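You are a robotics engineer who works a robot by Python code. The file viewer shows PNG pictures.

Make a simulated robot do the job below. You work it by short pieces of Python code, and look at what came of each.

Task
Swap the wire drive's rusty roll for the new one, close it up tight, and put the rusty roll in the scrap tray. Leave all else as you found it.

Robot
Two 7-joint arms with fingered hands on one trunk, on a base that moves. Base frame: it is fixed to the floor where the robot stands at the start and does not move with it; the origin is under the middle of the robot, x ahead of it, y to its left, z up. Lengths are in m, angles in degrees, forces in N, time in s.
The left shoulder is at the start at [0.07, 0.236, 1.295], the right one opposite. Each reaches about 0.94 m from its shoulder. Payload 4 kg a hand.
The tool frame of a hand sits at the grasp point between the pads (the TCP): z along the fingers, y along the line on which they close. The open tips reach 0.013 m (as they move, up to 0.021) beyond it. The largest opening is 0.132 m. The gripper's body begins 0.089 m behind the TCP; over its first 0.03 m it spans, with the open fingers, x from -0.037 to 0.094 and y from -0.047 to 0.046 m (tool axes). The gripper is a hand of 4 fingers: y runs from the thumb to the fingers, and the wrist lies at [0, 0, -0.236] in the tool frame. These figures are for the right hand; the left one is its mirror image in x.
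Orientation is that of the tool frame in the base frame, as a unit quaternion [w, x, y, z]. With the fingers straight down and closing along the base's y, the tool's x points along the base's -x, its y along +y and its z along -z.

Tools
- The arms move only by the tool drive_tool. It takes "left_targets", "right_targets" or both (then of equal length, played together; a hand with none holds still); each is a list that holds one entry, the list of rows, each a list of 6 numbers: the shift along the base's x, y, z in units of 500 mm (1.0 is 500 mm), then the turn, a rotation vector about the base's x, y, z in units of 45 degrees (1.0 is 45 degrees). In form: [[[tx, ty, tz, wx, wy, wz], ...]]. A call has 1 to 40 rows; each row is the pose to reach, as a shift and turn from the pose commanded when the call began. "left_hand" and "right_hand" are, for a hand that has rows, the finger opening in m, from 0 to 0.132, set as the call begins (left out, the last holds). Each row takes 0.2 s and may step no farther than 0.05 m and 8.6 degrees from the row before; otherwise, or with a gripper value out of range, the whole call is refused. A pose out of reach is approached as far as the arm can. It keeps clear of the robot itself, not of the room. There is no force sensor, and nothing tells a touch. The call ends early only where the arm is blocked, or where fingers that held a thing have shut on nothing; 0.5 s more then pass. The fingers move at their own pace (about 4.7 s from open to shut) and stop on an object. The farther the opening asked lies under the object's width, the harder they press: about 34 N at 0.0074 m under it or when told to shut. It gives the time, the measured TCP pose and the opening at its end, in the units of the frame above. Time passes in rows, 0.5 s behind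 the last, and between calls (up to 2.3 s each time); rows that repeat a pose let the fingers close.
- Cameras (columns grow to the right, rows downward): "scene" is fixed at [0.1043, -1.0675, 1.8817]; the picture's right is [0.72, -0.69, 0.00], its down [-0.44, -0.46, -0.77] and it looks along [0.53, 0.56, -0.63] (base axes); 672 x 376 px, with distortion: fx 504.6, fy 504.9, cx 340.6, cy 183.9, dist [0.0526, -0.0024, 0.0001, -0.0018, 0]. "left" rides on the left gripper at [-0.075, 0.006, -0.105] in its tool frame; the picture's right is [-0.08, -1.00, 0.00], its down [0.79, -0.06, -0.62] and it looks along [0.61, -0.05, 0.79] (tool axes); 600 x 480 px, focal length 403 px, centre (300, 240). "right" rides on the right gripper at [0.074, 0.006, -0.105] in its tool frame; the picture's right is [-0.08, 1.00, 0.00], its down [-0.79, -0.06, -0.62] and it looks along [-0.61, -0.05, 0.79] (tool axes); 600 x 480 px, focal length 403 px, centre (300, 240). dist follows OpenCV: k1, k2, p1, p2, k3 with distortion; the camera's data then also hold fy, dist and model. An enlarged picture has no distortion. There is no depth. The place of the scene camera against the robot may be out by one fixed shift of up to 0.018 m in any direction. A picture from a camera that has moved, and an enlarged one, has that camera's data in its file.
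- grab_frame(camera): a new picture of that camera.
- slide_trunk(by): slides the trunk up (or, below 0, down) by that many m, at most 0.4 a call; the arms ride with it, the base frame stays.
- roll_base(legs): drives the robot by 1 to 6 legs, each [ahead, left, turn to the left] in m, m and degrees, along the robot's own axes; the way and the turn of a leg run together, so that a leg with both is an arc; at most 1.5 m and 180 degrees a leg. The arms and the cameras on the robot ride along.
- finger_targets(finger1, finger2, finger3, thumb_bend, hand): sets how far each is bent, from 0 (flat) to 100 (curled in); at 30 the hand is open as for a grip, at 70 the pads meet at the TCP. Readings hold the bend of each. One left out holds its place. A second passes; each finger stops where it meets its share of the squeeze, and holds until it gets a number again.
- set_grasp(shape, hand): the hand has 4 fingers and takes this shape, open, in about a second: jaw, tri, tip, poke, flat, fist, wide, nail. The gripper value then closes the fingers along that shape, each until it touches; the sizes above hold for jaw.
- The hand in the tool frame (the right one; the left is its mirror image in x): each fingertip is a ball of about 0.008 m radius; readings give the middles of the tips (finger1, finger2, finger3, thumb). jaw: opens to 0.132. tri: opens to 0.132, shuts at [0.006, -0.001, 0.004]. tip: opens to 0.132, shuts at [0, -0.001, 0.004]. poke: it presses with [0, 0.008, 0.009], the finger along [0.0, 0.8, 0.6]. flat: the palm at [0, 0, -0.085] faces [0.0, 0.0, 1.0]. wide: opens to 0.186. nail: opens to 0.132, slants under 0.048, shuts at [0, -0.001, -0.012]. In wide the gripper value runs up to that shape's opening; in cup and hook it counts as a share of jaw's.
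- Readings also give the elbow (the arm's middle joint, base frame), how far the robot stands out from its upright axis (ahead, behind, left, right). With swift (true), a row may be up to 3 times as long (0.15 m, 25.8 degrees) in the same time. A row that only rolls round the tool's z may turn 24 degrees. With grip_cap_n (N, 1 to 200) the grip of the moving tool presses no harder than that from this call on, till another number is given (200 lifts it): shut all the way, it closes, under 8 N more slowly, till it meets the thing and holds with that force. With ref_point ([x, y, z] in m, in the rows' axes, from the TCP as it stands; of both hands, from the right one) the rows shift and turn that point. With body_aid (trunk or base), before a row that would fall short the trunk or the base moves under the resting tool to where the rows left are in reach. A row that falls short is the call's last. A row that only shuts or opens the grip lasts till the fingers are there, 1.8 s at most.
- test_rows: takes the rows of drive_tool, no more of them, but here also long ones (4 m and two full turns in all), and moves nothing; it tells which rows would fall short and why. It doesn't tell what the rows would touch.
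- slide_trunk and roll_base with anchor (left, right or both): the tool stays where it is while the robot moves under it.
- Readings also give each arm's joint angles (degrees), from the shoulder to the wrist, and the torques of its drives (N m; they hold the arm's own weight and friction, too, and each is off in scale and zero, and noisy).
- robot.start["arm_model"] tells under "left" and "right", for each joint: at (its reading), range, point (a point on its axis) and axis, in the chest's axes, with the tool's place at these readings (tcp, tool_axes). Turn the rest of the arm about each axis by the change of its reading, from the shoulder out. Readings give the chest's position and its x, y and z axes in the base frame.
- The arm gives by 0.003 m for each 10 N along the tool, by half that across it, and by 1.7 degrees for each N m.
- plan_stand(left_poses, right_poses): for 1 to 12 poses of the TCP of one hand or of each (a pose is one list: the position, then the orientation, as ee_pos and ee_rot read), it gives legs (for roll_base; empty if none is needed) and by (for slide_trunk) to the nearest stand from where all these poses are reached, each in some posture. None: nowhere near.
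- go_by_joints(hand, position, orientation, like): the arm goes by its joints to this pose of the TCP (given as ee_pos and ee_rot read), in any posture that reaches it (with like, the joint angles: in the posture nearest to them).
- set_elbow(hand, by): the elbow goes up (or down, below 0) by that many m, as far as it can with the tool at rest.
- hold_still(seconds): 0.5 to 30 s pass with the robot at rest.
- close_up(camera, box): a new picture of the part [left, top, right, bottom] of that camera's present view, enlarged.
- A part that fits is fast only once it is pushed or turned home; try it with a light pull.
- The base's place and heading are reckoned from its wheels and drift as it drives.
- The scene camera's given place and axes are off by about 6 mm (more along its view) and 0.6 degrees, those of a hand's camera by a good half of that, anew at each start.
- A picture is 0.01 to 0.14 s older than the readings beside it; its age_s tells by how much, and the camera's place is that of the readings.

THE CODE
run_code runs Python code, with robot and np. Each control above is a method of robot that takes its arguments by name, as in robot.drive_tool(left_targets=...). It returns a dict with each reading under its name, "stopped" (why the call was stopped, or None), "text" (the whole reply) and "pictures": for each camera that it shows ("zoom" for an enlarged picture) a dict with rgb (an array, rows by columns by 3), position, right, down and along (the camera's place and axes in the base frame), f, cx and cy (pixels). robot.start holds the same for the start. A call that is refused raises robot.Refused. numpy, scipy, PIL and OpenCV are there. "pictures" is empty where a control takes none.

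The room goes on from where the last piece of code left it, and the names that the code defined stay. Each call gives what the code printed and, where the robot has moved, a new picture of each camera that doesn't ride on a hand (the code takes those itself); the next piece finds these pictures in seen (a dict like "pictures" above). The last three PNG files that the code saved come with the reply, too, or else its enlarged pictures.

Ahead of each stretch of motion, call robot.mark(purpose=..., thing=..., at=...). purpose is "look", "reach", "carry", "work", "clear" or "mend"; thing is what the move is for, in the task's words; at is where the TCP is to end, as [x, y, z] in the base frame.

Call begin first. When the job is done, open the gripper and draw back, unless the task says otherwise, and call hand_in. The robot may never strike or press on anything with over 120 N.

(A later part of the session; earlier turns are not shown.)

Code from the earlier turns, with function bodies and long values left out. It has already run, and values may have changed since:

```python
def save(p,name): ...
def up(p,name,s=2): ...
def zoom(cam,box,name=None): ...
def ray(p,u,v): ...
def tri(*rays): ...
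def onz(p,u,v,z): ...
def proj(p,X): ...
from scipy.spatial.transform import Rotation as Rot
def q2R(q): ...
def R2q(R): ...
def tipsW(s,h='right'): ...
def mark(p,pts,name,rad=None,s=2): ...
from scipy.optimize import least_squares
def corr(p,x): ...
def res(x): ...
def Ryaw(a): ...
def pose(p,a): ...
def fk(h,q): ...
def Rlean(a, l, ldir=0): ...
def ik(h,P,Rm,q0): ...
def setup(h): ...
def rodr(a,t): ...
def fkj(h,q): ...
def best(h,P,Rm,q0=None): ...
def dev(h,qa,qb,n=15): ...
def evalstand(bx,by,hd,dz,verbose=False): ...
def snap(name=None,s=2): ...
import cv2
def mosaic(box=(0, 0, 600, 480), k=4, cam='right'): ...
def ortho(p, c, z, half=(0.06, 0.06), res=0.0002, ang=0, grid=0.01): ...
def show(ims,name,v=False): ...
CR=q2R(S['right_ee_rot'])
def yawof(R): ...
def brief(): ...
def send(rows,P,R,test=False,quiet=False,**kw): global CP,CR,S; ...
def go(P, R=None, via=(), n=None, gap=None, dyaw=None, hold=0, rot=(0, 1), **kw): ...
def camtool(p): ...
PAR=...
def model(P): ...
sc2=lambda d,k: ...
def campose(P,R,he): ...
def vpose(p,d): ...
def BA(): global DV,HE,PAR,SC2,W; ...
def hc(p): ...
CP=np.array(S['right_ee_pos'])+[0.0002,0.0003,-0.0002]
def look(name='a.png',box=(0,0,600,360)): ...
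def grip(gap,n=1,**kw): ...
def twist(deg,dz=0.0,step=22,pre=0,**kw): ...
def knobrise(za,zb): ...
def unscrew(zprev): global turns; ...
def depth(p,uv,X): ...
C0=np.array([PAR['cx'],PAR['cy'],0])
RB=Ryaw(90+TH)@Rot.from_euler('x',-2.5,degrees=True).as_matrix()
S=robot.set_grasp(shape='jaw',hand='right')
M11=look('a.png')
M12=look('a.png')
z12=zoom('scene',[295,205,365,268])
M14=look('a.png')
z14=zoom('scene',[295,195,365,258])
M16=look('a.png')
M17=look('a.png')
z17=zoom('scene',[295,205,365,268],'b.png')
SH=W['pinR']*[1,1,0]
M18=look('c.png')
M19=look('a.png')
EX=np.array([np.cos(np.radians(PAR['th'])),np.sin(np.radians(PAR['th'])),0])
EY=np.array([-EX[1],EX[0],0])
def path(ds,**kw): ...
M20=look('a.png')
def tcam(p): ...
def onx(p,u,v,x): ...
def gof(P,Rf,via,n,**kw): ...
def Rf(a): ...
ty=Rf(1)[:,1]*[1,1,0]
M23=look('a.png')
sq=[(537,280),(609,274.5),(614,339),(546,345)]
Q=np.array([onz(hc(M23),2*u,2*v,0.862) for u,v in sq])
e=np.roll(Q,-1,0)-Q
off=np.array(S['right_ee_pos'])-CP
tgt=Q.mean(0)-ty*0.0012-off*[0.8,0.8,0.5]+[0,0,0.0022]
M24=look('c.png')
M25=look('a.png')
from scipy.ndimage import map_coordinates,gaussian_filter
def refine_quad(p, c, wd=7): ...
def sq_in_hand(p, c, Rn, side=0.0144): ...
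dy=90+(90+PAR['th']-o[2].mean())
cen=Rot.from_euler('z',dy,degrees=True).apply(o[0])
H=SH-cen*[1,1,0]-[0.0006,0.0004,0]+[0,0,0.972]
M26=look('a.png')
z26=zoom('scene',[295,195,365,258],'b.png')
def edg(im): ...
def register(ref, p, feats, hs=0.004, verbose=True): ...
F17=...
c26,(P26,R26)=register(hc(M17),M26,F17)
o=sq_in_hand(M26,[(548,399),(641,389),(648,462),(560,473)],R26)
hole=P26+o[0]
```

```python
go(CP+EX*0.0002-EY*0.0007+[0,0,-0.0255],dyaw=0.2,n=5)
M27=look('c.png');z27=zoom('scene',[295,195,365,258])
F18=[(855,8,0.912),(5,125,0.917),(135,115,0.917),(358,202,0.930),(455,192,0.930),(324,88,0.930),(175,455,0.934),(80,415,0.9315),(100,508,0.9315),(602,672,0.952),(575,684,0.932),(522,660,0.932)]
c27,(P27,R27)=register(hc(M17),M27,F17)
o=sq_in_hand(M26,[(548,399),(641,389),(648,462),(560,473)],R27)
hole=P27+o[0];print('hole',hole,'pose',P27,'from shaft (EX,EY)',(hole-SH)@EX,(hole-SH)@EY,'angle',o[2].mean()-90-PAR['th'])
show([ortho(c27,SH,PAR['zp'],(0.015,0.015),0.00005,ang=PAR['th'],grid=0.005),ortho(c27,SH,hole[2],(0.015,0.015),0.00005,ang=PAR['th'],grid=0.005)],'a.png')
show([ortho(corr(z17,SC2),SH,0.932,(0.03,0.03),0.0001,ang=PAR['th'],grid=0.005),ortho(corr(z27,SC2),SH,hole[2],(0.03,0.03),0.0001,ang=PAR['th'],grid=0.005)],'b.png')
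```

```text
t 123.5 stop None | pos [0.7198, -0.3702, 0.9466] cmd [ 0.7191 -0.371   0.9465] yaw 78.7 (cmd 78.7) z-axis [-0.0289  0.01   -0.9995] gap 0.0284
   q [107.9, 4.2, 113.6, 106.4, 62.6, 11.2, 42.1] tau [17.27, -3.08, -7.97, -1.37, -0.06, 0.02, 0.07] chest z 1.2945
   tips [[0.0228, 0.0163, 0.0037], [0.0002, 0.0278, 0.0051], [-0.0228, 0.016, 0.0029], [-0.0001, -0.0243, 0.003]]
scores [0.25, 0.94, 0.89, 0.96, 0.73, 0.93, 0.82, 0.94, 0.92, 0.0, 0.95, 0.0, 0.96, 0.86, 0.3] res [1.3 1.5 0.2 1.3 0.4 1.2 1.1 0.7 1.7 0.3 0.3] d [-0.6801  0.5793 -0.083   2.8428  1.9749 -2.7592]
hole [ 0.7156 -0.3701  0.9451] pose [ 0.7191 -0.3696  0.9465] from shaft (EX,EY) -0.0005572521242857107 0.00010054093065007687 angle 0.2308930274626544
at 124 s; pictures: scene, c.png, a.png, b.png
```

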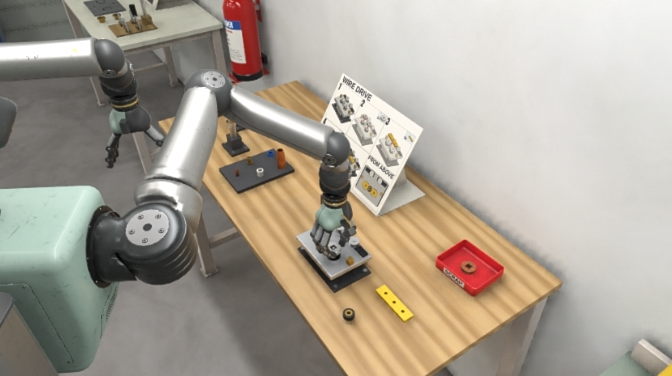

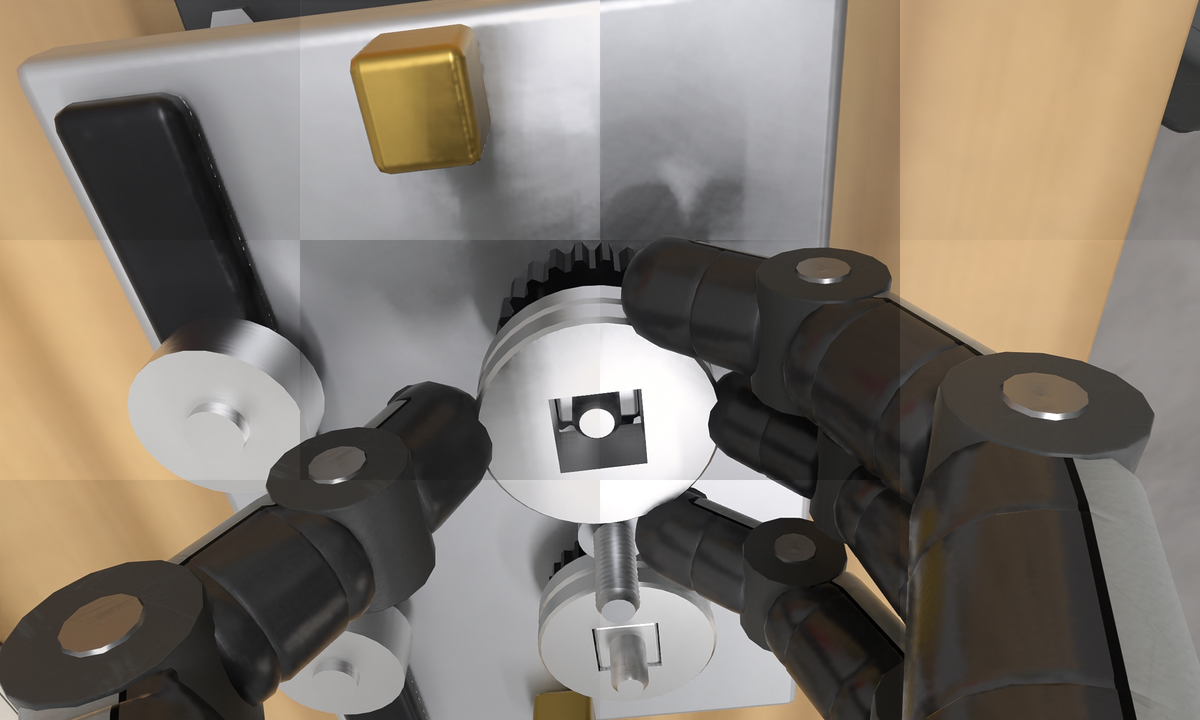

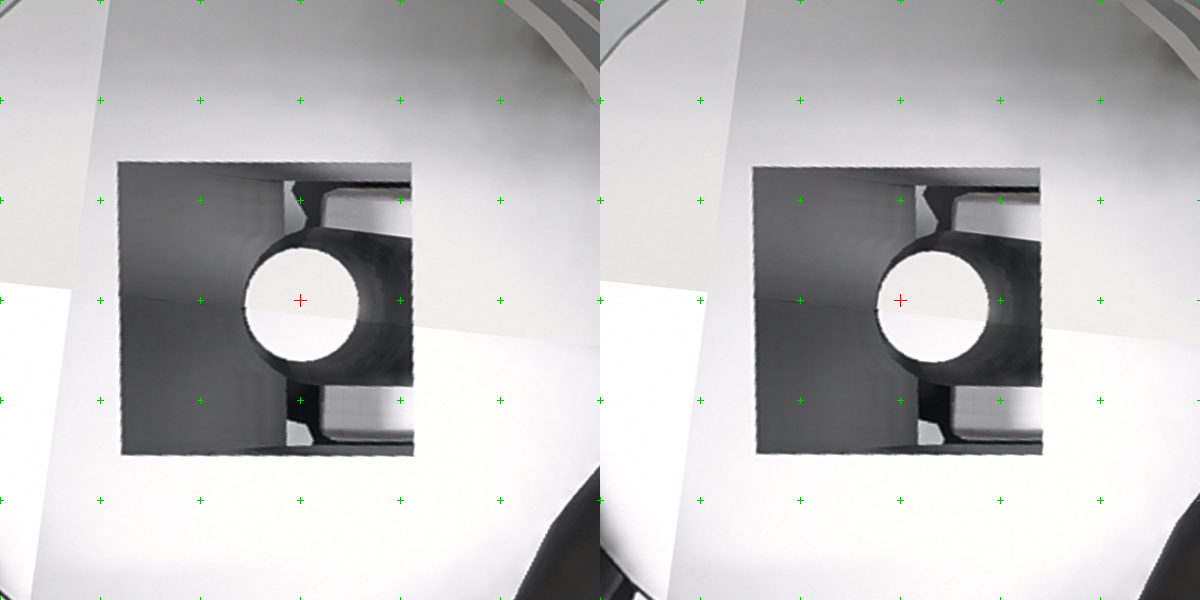

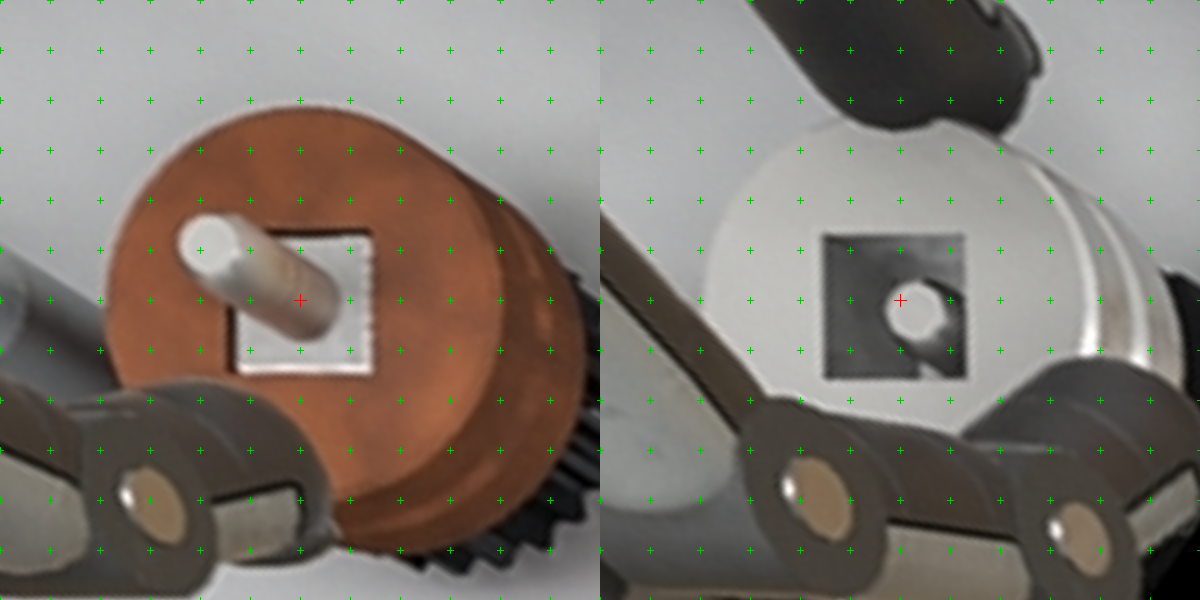

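```python
robot.mark(purpose="work",thing="new roll",at=[float(CP[0]),float(CP[1]),0.933])
dd=EX*0.0003-EY*0.0004
path([dd+[0,0,-h] for h in (0.0005,0.0015,0.003,0.0045,0.006,0.007)])
M28=look('a.png')
c28,(P28,R28)=register(hc(M17),M28,F17);print(P28,P28-P27)
```

```text
t 125.0 stop None | pos [0.7186, -0.3707, 0.9399] cmd [ 0.7193 -0.3714  0.9395] yaw 78.7 (cmd 78.7) z-axis [-0.0286  0.0128 -0.9995] gap 0.0286
   q [107.2, 4.6, 114.1, 106.0, 62.3, 10.6, 42.3] tau [16.98, -3.71, -8.04, -0.8, -0.24, -0.07, 0.09] chest z 1.2945
   tips [[0.0228, 0.0163, 0.0037], [0.0002, 0.0278, 0.0051], [-0.0228, 0.016, 0.0029], [-0.0001, -0.0243, 0.003]]
scores [0.36, 0.84, 0.83, 0.95, 0.74, 0.92, 0.79, 0.94, 0.98, 0.0, 0.21, 0.0, 0.91, 0.3, 0.37] res [3.1 1.5 0.2 2.  0.2 0.8 0.8 0.7 1.4] d [ 0.8614  0.2058 -0.5464  0.1779  4.0977 -2.9257]
[ 0.7195 -0.3705  0.9394] [ 0.0003 -0.0009 -0.0072]
at 125 s; pictures: scene, a.png
```

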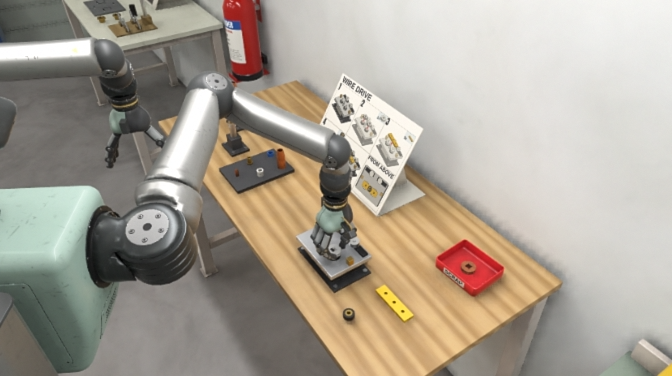

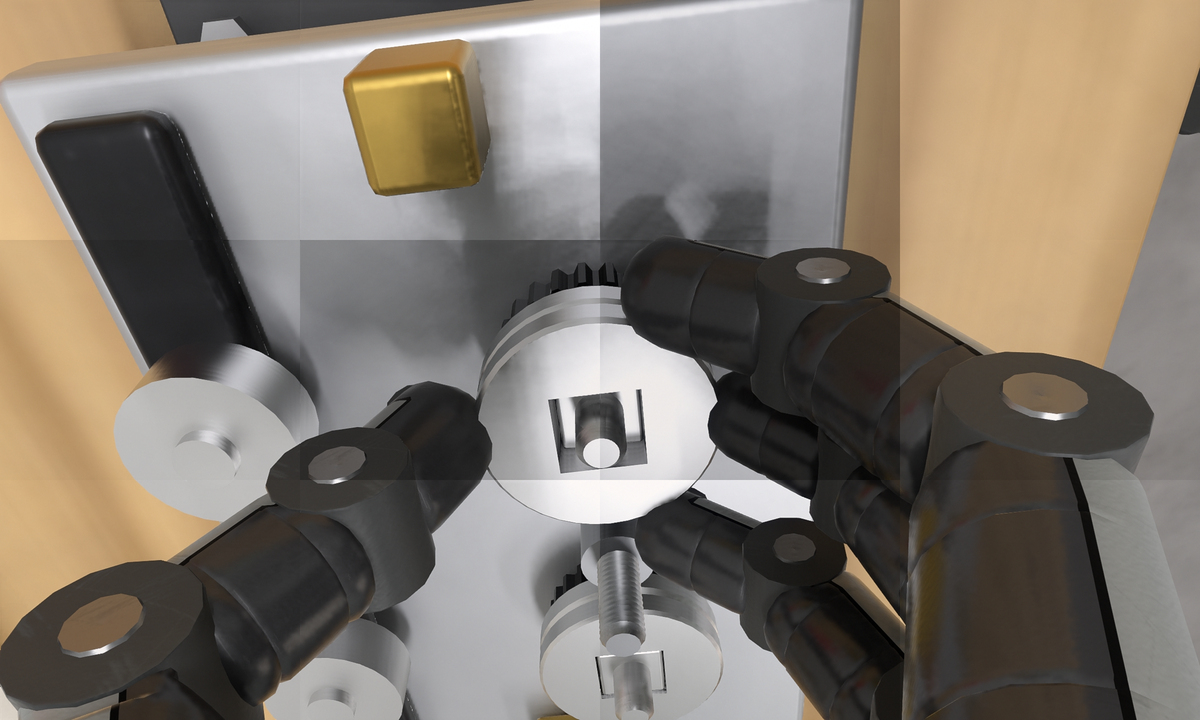

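```python
path([[0,0,-h] for h in (0.002,0.004,0.006,0.0075,0.0085,0.0085)])
M29=look('a.png')
c29,(P29,R29)=register(hc(M17),M29,F17);print(P29,P29-P27)
show([ortho(c,SH,0.932,(0.025,0.025),0.0001,ang=PAR['th'],grid=0.005) for c in (register(hc(M17),M19,F17)[0],c29)],'b.png')
```

```text
t 126.3 stop None | pos [0.7188, -0.3705, 0.9345] cmd [ 0.7193 -0.3714  0.931 ] yaw 78.7 (cmd 78.7) z-axis [-0.0286  0.0128 -0.9995] gap 0.0287
   q [106.5, 5.0, 114.7, 105.4, 62.1, 10.1, 42.5] tau [14.99, -2.32, -6.54, -1.39, -0.15, -0.03, 0.12] chest z 1.2945
   tips [[0.0228, 0.0147, 0.004], [0.0002, 0.0278, 0.0051], [-0.0228, 0.0153, 0.0031], [-0.0001, -0.0243, 0.003]]
scores [0.33, 0.49, 0.78, 0.93, 0.72, 0.91, 0.76, 0.94, 0.98, 0.0, 0.0, 0.0, 0.89, 0.08, 0.44] res [2.5 0.4 1.9 0.4 2.5 0.9 1.8 1.5] d [ 0.6851  0.272  -0.9737 -0.1381  2.7196 -2.5702]
[ 0.7195 -0.3702  0.9335] [ 0.0004 -0.0006 -0.013 ]
scores [0.24, 0.5, 0.81, 0.94, 0.68, 0.91, 0.76, 0.95, 0.98, 0.0, 0.0, 0.0, 0.9, 0.0, 0.4] res [2.  0.1 1.3 0.1 1.8 1.5 1.1 1.5] d [-0.4982  0.6262 -0.487   0.6895  3.6551 -4.1444]
at 126 s; pictures: scene, a.png, b.png
```

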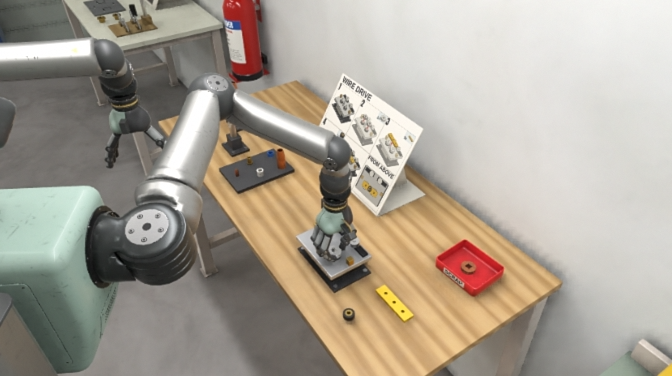

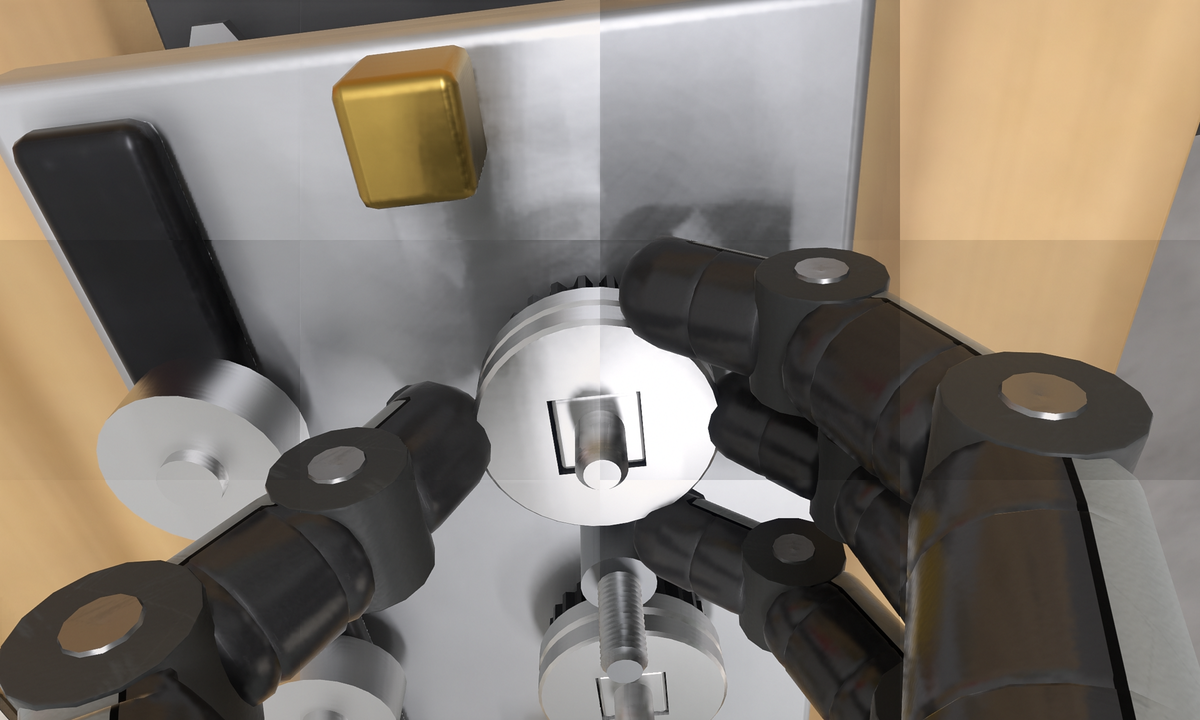

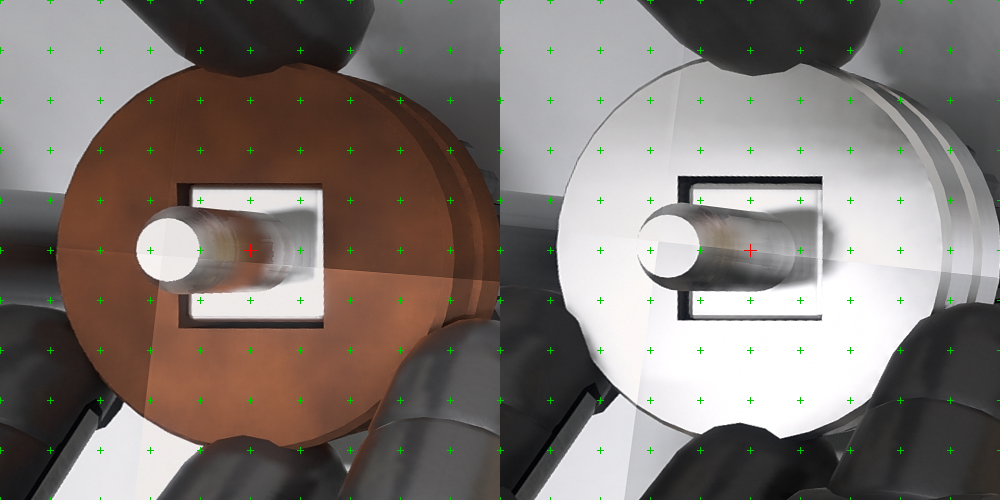

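```python
BM=np.array([(-1,-1),(1,-1),(1,1),(-1,1)])*[PAR['w'],PAR['l']]   # Rn, Rf, Lf, Ln
def barpose(cam,corners,holes,level=0.02):
    X=np.array([(*b,0) for b in BM]+[(0,-0.034,0),(0,0,0),(0,0.034,0)]);U=2*np.array(list(corners)+list(holes),float)
    c=onz(cam,*U[5],cam['position'][2]-0.107)
    w=np.array([0.5]*4+[1]*3)[:,None]
    f=lambda x:np.r_[((proj(cam,x[:3]+Rot.from_euler('ZYX',x[3:]).apply(X))-U)*w).ravel()/2,x[4:]/level]
    o=least_squares(f,np.r_[c,np.radians(PAR['th']),0,0],x_scale=1e-3);return o.x[:3],np.degrees(o.x[3:]),np.abs(o.fun).max().round(1)
print('on drive',barpose(hc(M12),[(665,12),(410,37),(534,673),(680,661)],[(559,224),(582,435),(598,584.5)]))
bc,ba,e=barpose(hc(M16),[(675,13),(426,38),(541,664),(685,652)],[(569.5,221.5),(590,426.5),(604.5,576)]);print(bc,ba,e)
robot.mark(purpose="clear",thing="new roll",at=[0.716,-0.371,0.98])
path([[0,0,0.001],[0,0,0.002],-EX*0.001+[0,0,0.0025],-EX*0.003+[0,0,0.003],-EX*0.004+[0,0,0.003]],right_hand=0.052)
BG=np.array([bc[0]-0.0003,bc[1]-0.0005,0.864])
robot.mark(purpose="reach",thing="wire drive's yellow bar",at=list(map(float,BG)))
go(BG+[0,0,0.02],RB,via=[CP+[0,0,0.045],[BG[0],BG[1]+0.02,0.96]],gap=0.05,n=17)
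M30=look('a.png')
z30=zoom('scene',[295,205,365,268],'b.png')
```

```text
on drive (array([ 0.7218, -0.3369,  0.9415]), array([-9.467, -0.054,  0.031]), np.float64(1.0))
[ 0.7526 -0.5543  0.86  ] [-9.6439 -0.2361 -0.0814] 0.6
t 127.8 stop None | pos [0.7178, -0.3704, 0.9346] cmd [ 0.7154 -0.3707  0.934 ] yaw 78.7 (cmd 78.7) z-axis [-0.0273  0.0112 -0.9996] gap 0.052
   q [106.6, 4.3, 114.7, 106.5, 62.0, 9.7, 42.2] tau [17.07, -3.24, -7.51, -1.08, 0.03, 0.17, 0.09] chest z 1.2949
   tips [[0.0227, 0.0337, 0.0049], [-0.0002, 0.0355, 0.0049], [-0.0227, 0.0329, 0.0055], [0.0001, -0.0349, 0.0025]]
t 131.6 stop None | pos [0.7537, -0.5531, 0.8831] cmd [ 0.7523 -0.5548  0.884 ] yaw 80.2 (cmd 80.5) z-axis [-0.0433  0.008  -0.999 ] gap 0.0505
   q [99.3, 32.8, 113.5, 88.5, 62.8, 10.5, 28.2] tau [12.57, -3.5, -7.65, -1.18, 0.04, 0.12, 0.02] chest z 1.2945
   tips [[0.0226, 0.0331, 0.0044], [-0.0012, 0.0323, 0.0051], [-0.0227, 0.0329, 0.0055], [0.0001, -0.0349, 0.0025]]
at 132 s; pictures: scene, a.png, b.png
```

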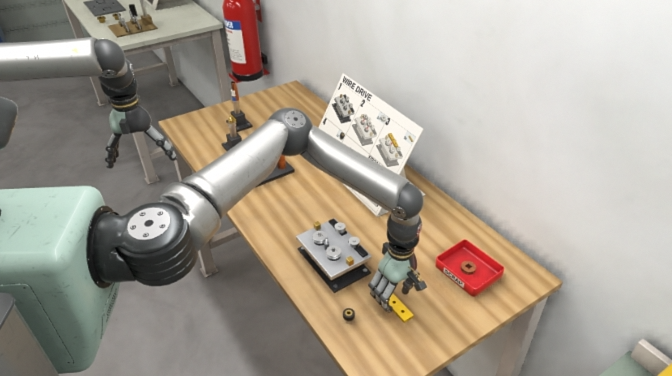

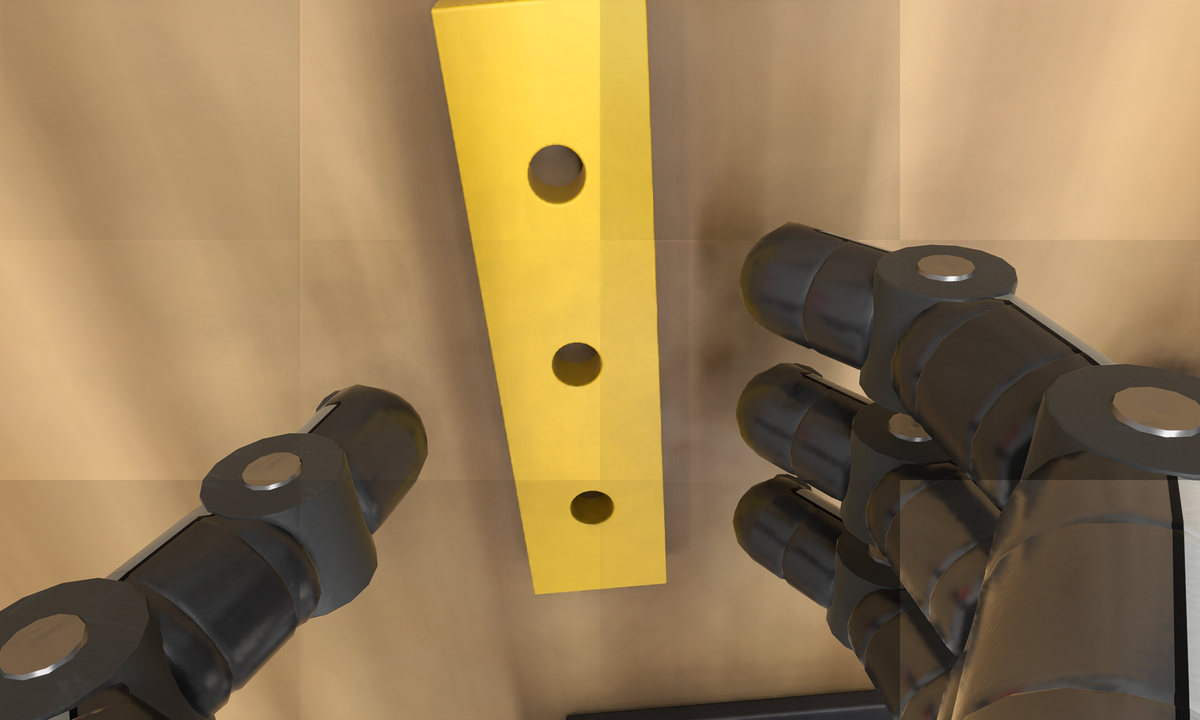

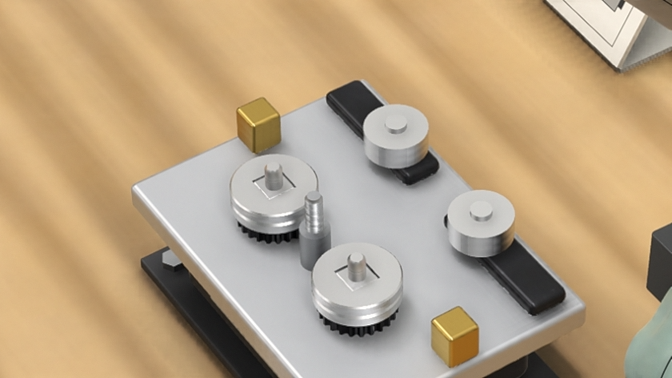

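```python
bc,ba,e=barpose(hc(M30),[(646,-11),(432,9),(535,594),(667,583)],[(556.5,174.5),(577,364.5),(592,507.5)]);print(bc,ba,e)
off=np.array(S['right_ee_pos'])-CP
go([bc[0]-off[0]-0.0005,bc[1]-off[1],bc[2]-off[2]+0.003],gap=0.038,n=4)
grip(0.020,grip_cap_n=15,n=2)
M31=look('c.png')
robot.mark(purpose="carry",thing="wire drive's yellow bar",at=[float(C0[0]),float(C0[1]),0.946])
path([[0,0,h] for h in (0.003,0.008,0.015,0.025)])
M32=look('a.png')
z32=zoom('scene',[360,255,450,335],'b.png')
```

```text
[ 0.7535 -0.5536  0.8584] [-9.6911  0.0691 -0.0369] 0.5
t 132.9 stop None | pos [0.7521, -0.5541, 0.8637] cmd [ 0.7516 -0.5553  0.8623] yaw 80.2 (cmd 80.5) z-axis [-0.0366  0.0031 -0.9993] gap 0.0388
   q [97.0, 33.5, 116.2, 87.2, 61.2, 9.0, 28.7] tau [10.94, -2.4, -5.67, -0.8, -0.03, 0.13, 0.04] chest z 1.2953
   tips [[0.0233, 0.0271, 0.0061], [-0.0008, 0.0271, 0.0046], [-0.0231, 0.0263, 0.005], [-0.0004, -0.0273, 0.0028]]
t 134.1 stop None | pos [0.7538, -0.5545, 0.8655] cmd [ 0.7516 -0.5553  0.8623] yaw 80.2 (cmd 80.5) z-axis [-0.0351  0.0044 -0.9994] gap 0.0276
   q [97.1, 33.5, 116.1, 87.3, 61.1, 8.8, 28.6] tau [10.32, -1.71, -4.95, 0.04, 0.59, 0.87, 0.12] chest z 1.2943
   tips [[0.0233, 0.0192, 0.005], [-0.0001, 0.0204, 0.0049], [-0.0232, 0.0192, 0.005], [0.0001, -0.0227, 0.0028]]
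t 135.3 stop None | pos [0.7534, -0.553, 0.8892] cmd [ 0.7516 -0.5553  0.8873] yaw 80.3 (cmd 80.5) z-axis [-0.0433  0.0079 -0.999 ] gap 0.0274
   q [101.2, 32.7, 113.1, 89.5, 62.1, 11.6, 27.3] tau [12.07, -3.2, -7.88, -1.86, 0.1, 0.3, 0.11] chest z 1.2912
   tips [[0.0233, 0.0192, 0.005], [-0.0001, 0.0204, 0.0049], [-0.0232, 0.0192, 0.005], [0.0001, -0.0226, 0.0033]]
at 135 s; pictures: scene, c.png, a.png, b.png
```

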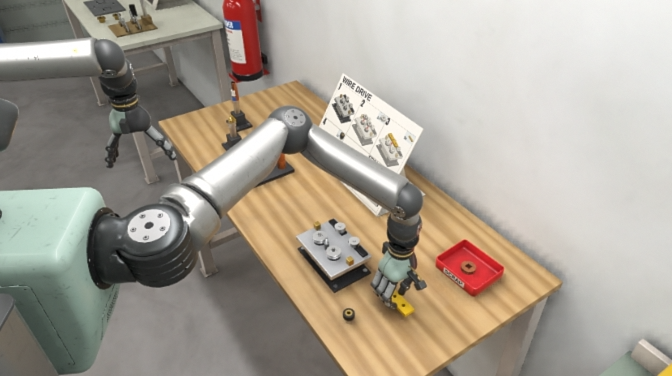

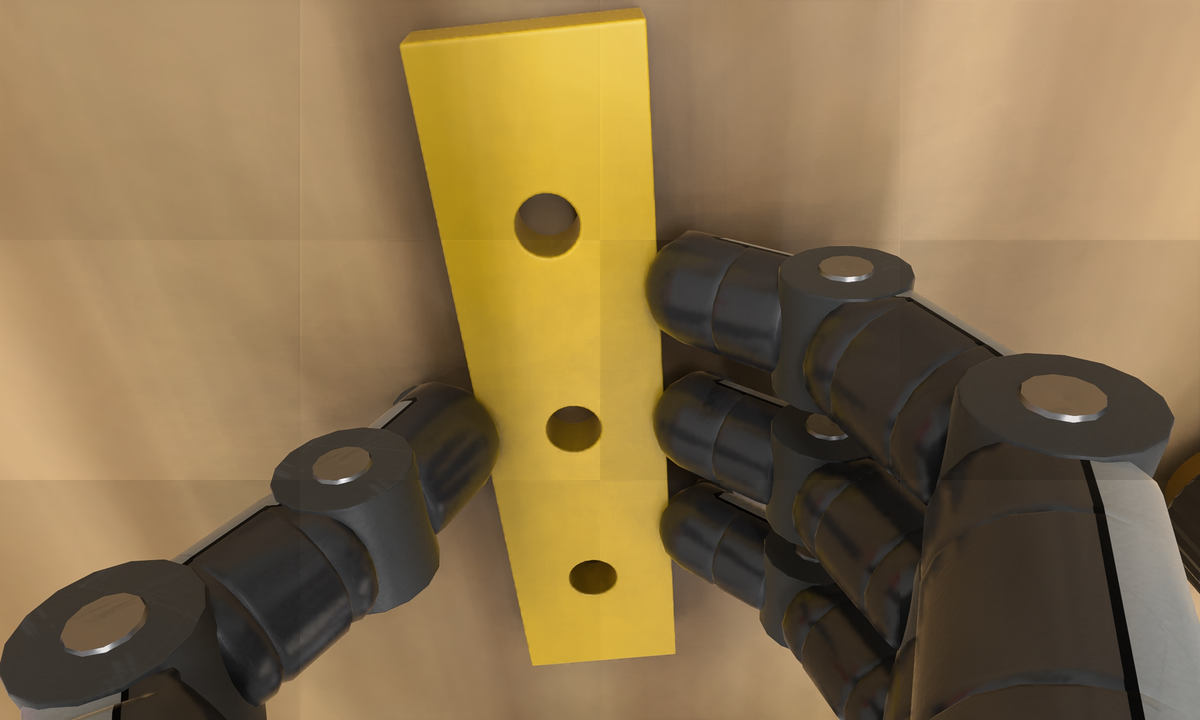

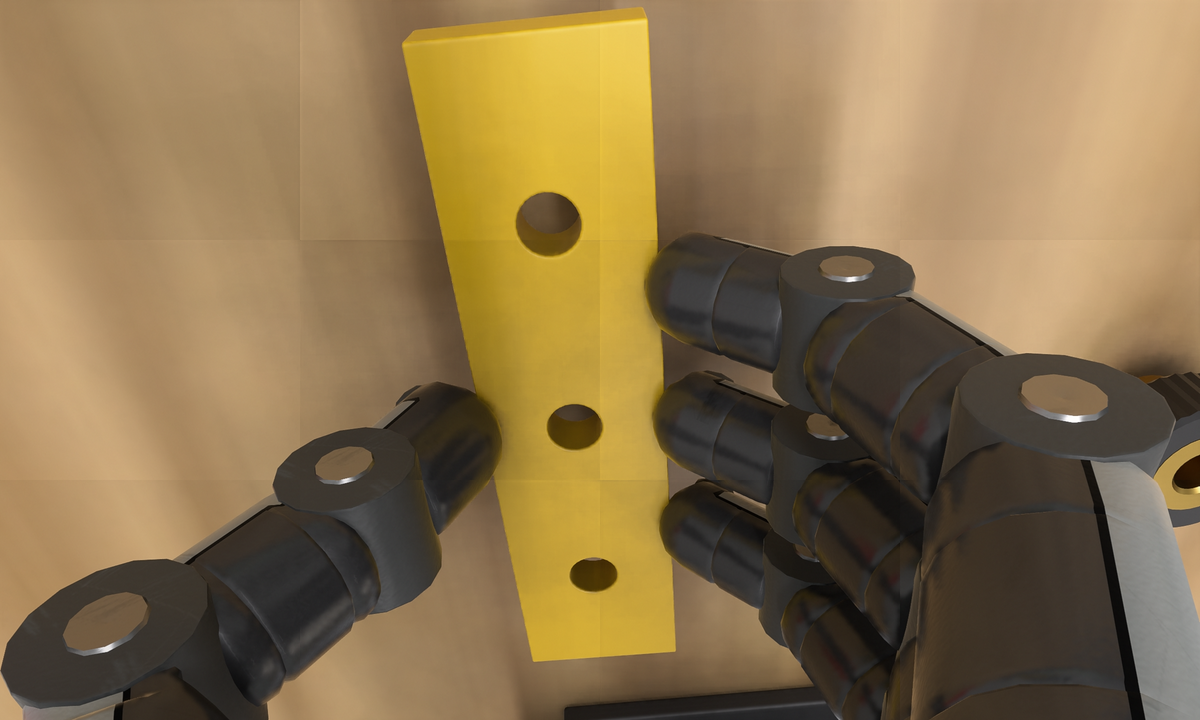

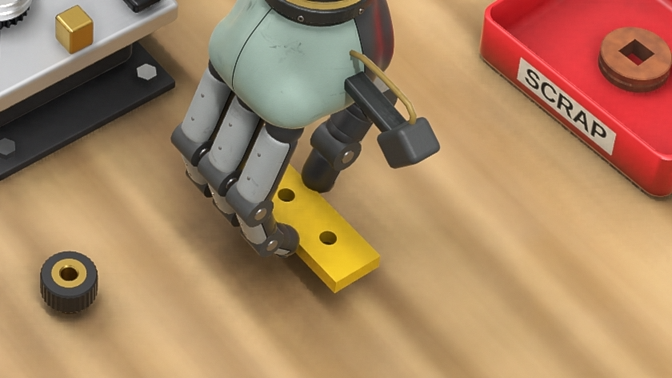

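```python
cam0={**M32,**campose(np.zeros(3),RB,HE)}
bo,ba,e=barpose(cam0,[(647,18),(402,44),(533,662),(676,651)],[(549,224.5),(575,426.5),(593.5,574.5)]);print(bo,ba,e)
HB=C0-bo+[-0.0003,-0.001,0.9635]
go(HB,via=[CP+[0,0.01,0.075],HB+[0,-0.035,0.018],HB+[0,0,0.014]],n=17)
M33=look('a.png')
z33=zoom('scene',[295,195,365,258],'b.png')
```

```text
[ 0.0007  0.0003 -0.0059] [-8.7381  0.3383 -0.0435] 0.6
t 139.1 stop None | pos [0.7221, -0.338, 0.9688] cmd [ 0.7209 -0.3387  0.9694] yaw 80.3 (cmd 80.5) z-axis [-0.0436  0.0051 -0.999 ] gap 0.0274
   q [110.0, 0.4, 112.5, 104.9, 65.0, 15.4, 45.6] tau [17.93, -2.89, -7.92, -2.19, 0.05, 0.14, 0.01] chest z 1.2915
   tips [[0.0233, 0.0192, 0.005], [-0.0001, 0.0204, 0.0049], [-0.0232, 0.0192, 0.005], [0.0001, -0.0226, 0.0033]]
at 139 s; pictures: scene, a.png, b.png
```

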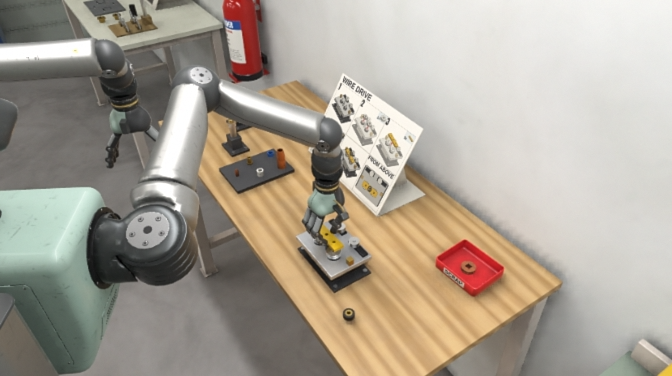

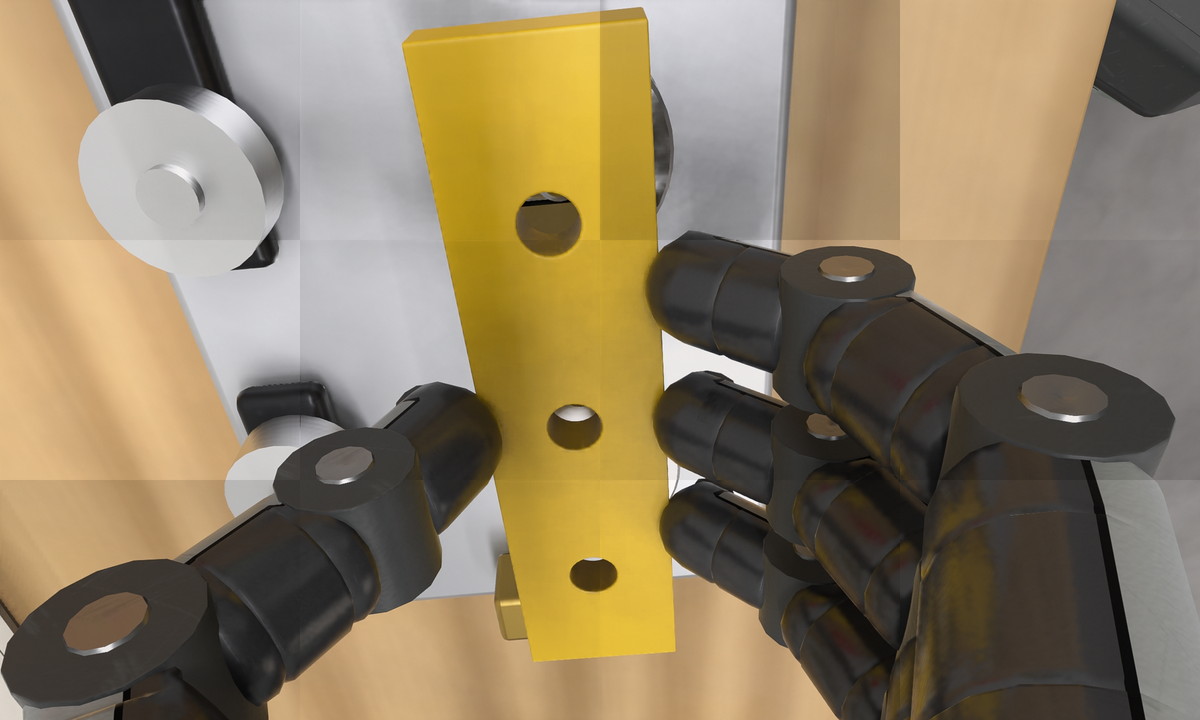

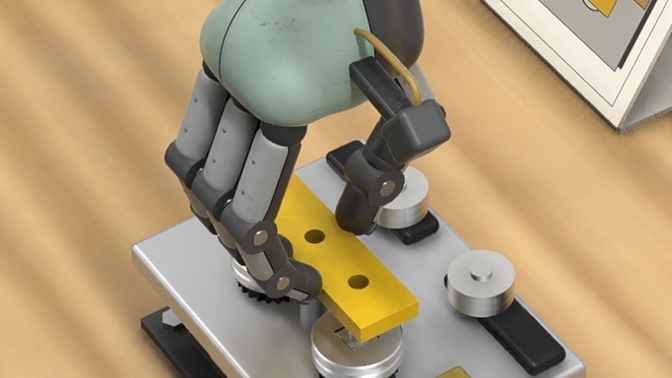

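```python
F11=[(225,125,0.934),(150,85,0.9315),(165,190,0.9315),(275,335,0.917),(343,330,0.917),(305,212,0.917),(262,420,0.9315),(507,495,0.915),(510,565,0.930),(764,100,0.912)]
c14,(P14,R14)=register(hc(M11),M14,F11[:-1])
print('ref',barpose(c14,[(663,17),(406,42),(531,681),(679,667)],[(557,231),(580,439.5),(596.5,591.5)]))
F14=[(180,163,0.934),(90,110,0.9315),(100,228,0.9315),(240,387,0.917),(318,380,0.917),(270,255,0.917),(225,480,0.9315),(500,552,0.915),(502,632,0.930)]
c33,(P33,R33)=register(c14,M33,F14)
bc,ba,e=barpose(c33,[(647,18),(402,44),(533,662),(676,651)],[(548.5,224.5),(574.5,426.5),(593.5,574.5)]);print(bc,ba,e,(bc-C0)@EX,(bc-C0)@EY)
show([ortho(c14,C0,0.969,(0.02,0.06),0.0001,ang=PAR['th'],grid=0.017),ortho(c33,C0,bc[2],(0.02,0.06),0.0001,ang=PAR['th'],grid=0.017)],'a.png',v=True)
show([ortho(corr(z_,SC2),C0,h,(0.017,0.06),0.0001,ang=PAR['th'],grid=0.017) for z_,h in ((z12,0.9415),(z14,0.969),(z33,bc[2]))],'b.png',v=True)
```

```text
scores [0.9, 0.83, 0.92, 0.94, 0.8, 0.95, 0.99, 0.57, 0.97] res [1.1 1.2 1.3 0.9 0.9 1.2 0.4 0.9 1. ] d [-0.0109  0.2327 -1.2322  0.0755  0.6099  1.3098]
ref (array([ 0.7216, -0.337 ,  0.9694]), array([-9.479 , -0.4173,  0.2919]), np.float64(0.8))
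scores [0.99, 0.93, 0.87, 0.98, 0.91, 0.98, 0.9, 0.88, 0.98] res [0.2 0.4 1.  0.8 0.2 0.2 0.9 1.6 1. ] d [-0.1433  0.4658  0.9762  1.508   0.6673 -0.2658]
[ 0.7227 -0.3373  0.9638] [-8.9527  0.4131 -0.0766] 0.5 0.0007903347611435373 0.00024170331464667624
at 139 s; pictures: a.png, b.png
```

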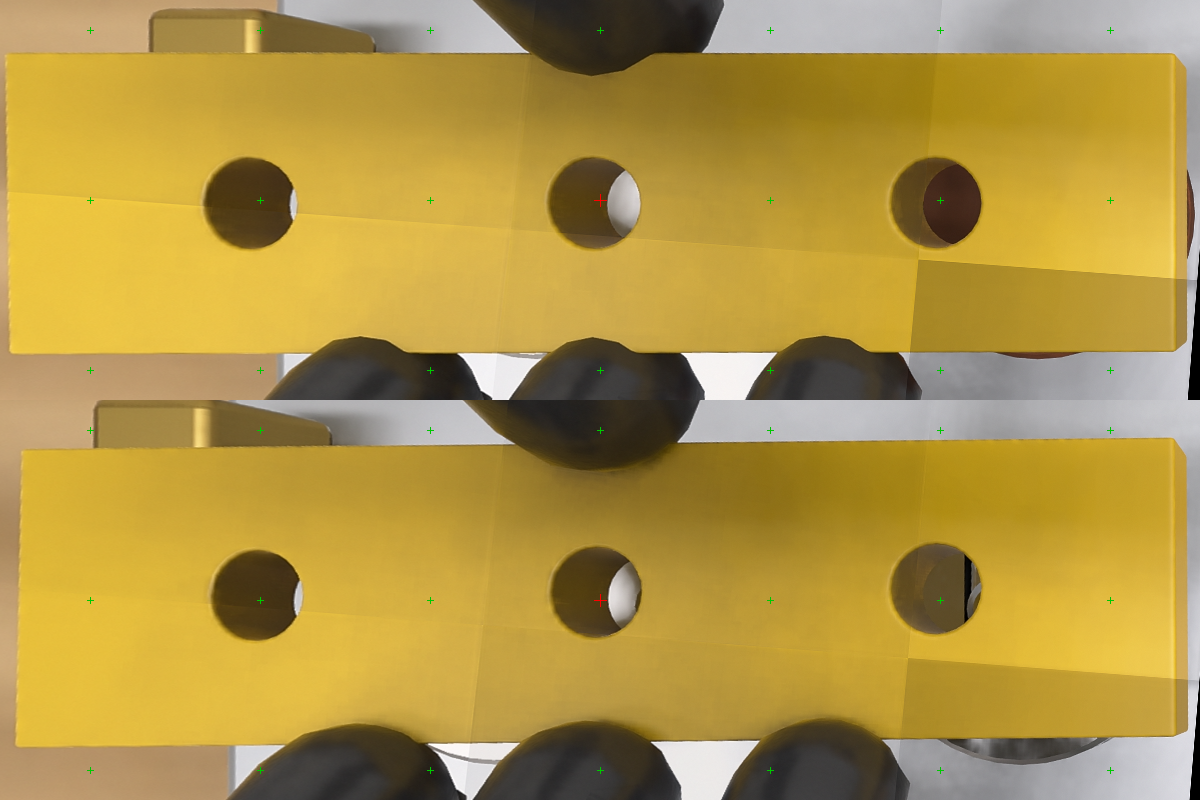

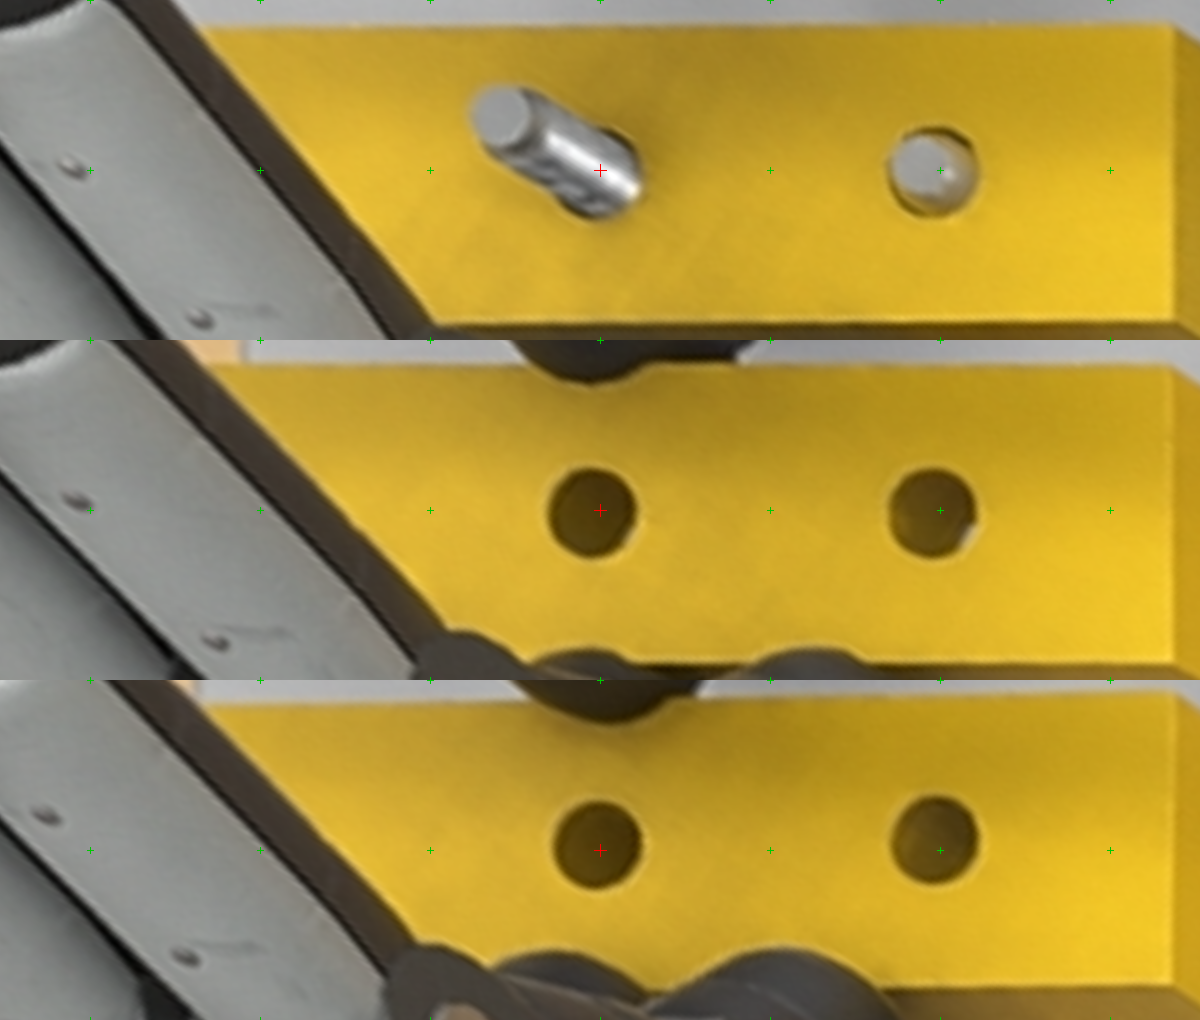

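```python
dd=-EX*0.0011
hs_=(0.0005,0.0015,0.003,0.005,0.0075,0.010,0.0115)
send([np.r_[(dd+[0,0,-h])/0.5,0,0,-0.6/45] for h in hs_],CP+dd+[0,0,-hs_[-1]],Rot.from_euler('z',-0.6,degrees=True).as_matrix()@CR)
M34=look('a.png')
z34=zoom('scene',[295,195,365,258])
c34,(P34,R34)=register(c14,M34,F14);print(P34-P33)
show([ortho(corr(z12,SC2),C0,0.9415,(0.017,0.06),0.0001,ang=PAR['th'],grid=0.017)]+[ortho(c,C0,bc[2]+(P34-P33)[2],(0.017,0.06),0.0001,ang=PAR['th'],grid=0.017) for c in (corr(z34,SC2),c34)],'b.png',v=True)
```

```text
t 140.7 stop None | pos [0.7205, -0.3369, 0.9576] cmd [ 0.7198 -0.3385  0.9579] yaw 79.8 (cmd 79.9) z-axis [-0.042   0.0066 -0.9991] gap 0.0271
   q [108.9, 0.7, 113.4, 104.6, 64.4, 14.2, 46.3] tau [17.66, -2.61, -7.89, -1.92, 0.05, 0.13, 0.11] chest z 1.2915
   tips [[0.0233, 0.0192, 0.005], [-0.0001, 0.0204, 0.0049], [-0.0232, 0.0192, 0.005], [0.0001, -0.0226, 0.0033]]
scores [0.95, 0.79, 0.9, 0.97, 0.83, 0.96, 0.52, 0.62, 0.97] res [0.4 8.  1.9 1.4 0.7 1.1 0.5 0.7] d [ 0.3475 -0.2557  0.5951 -0.0529  1.1207  1.0674]
[-0.0011  0.0004 -0.0116]
at 141 s; pictures: scene, a.png, b.png
```

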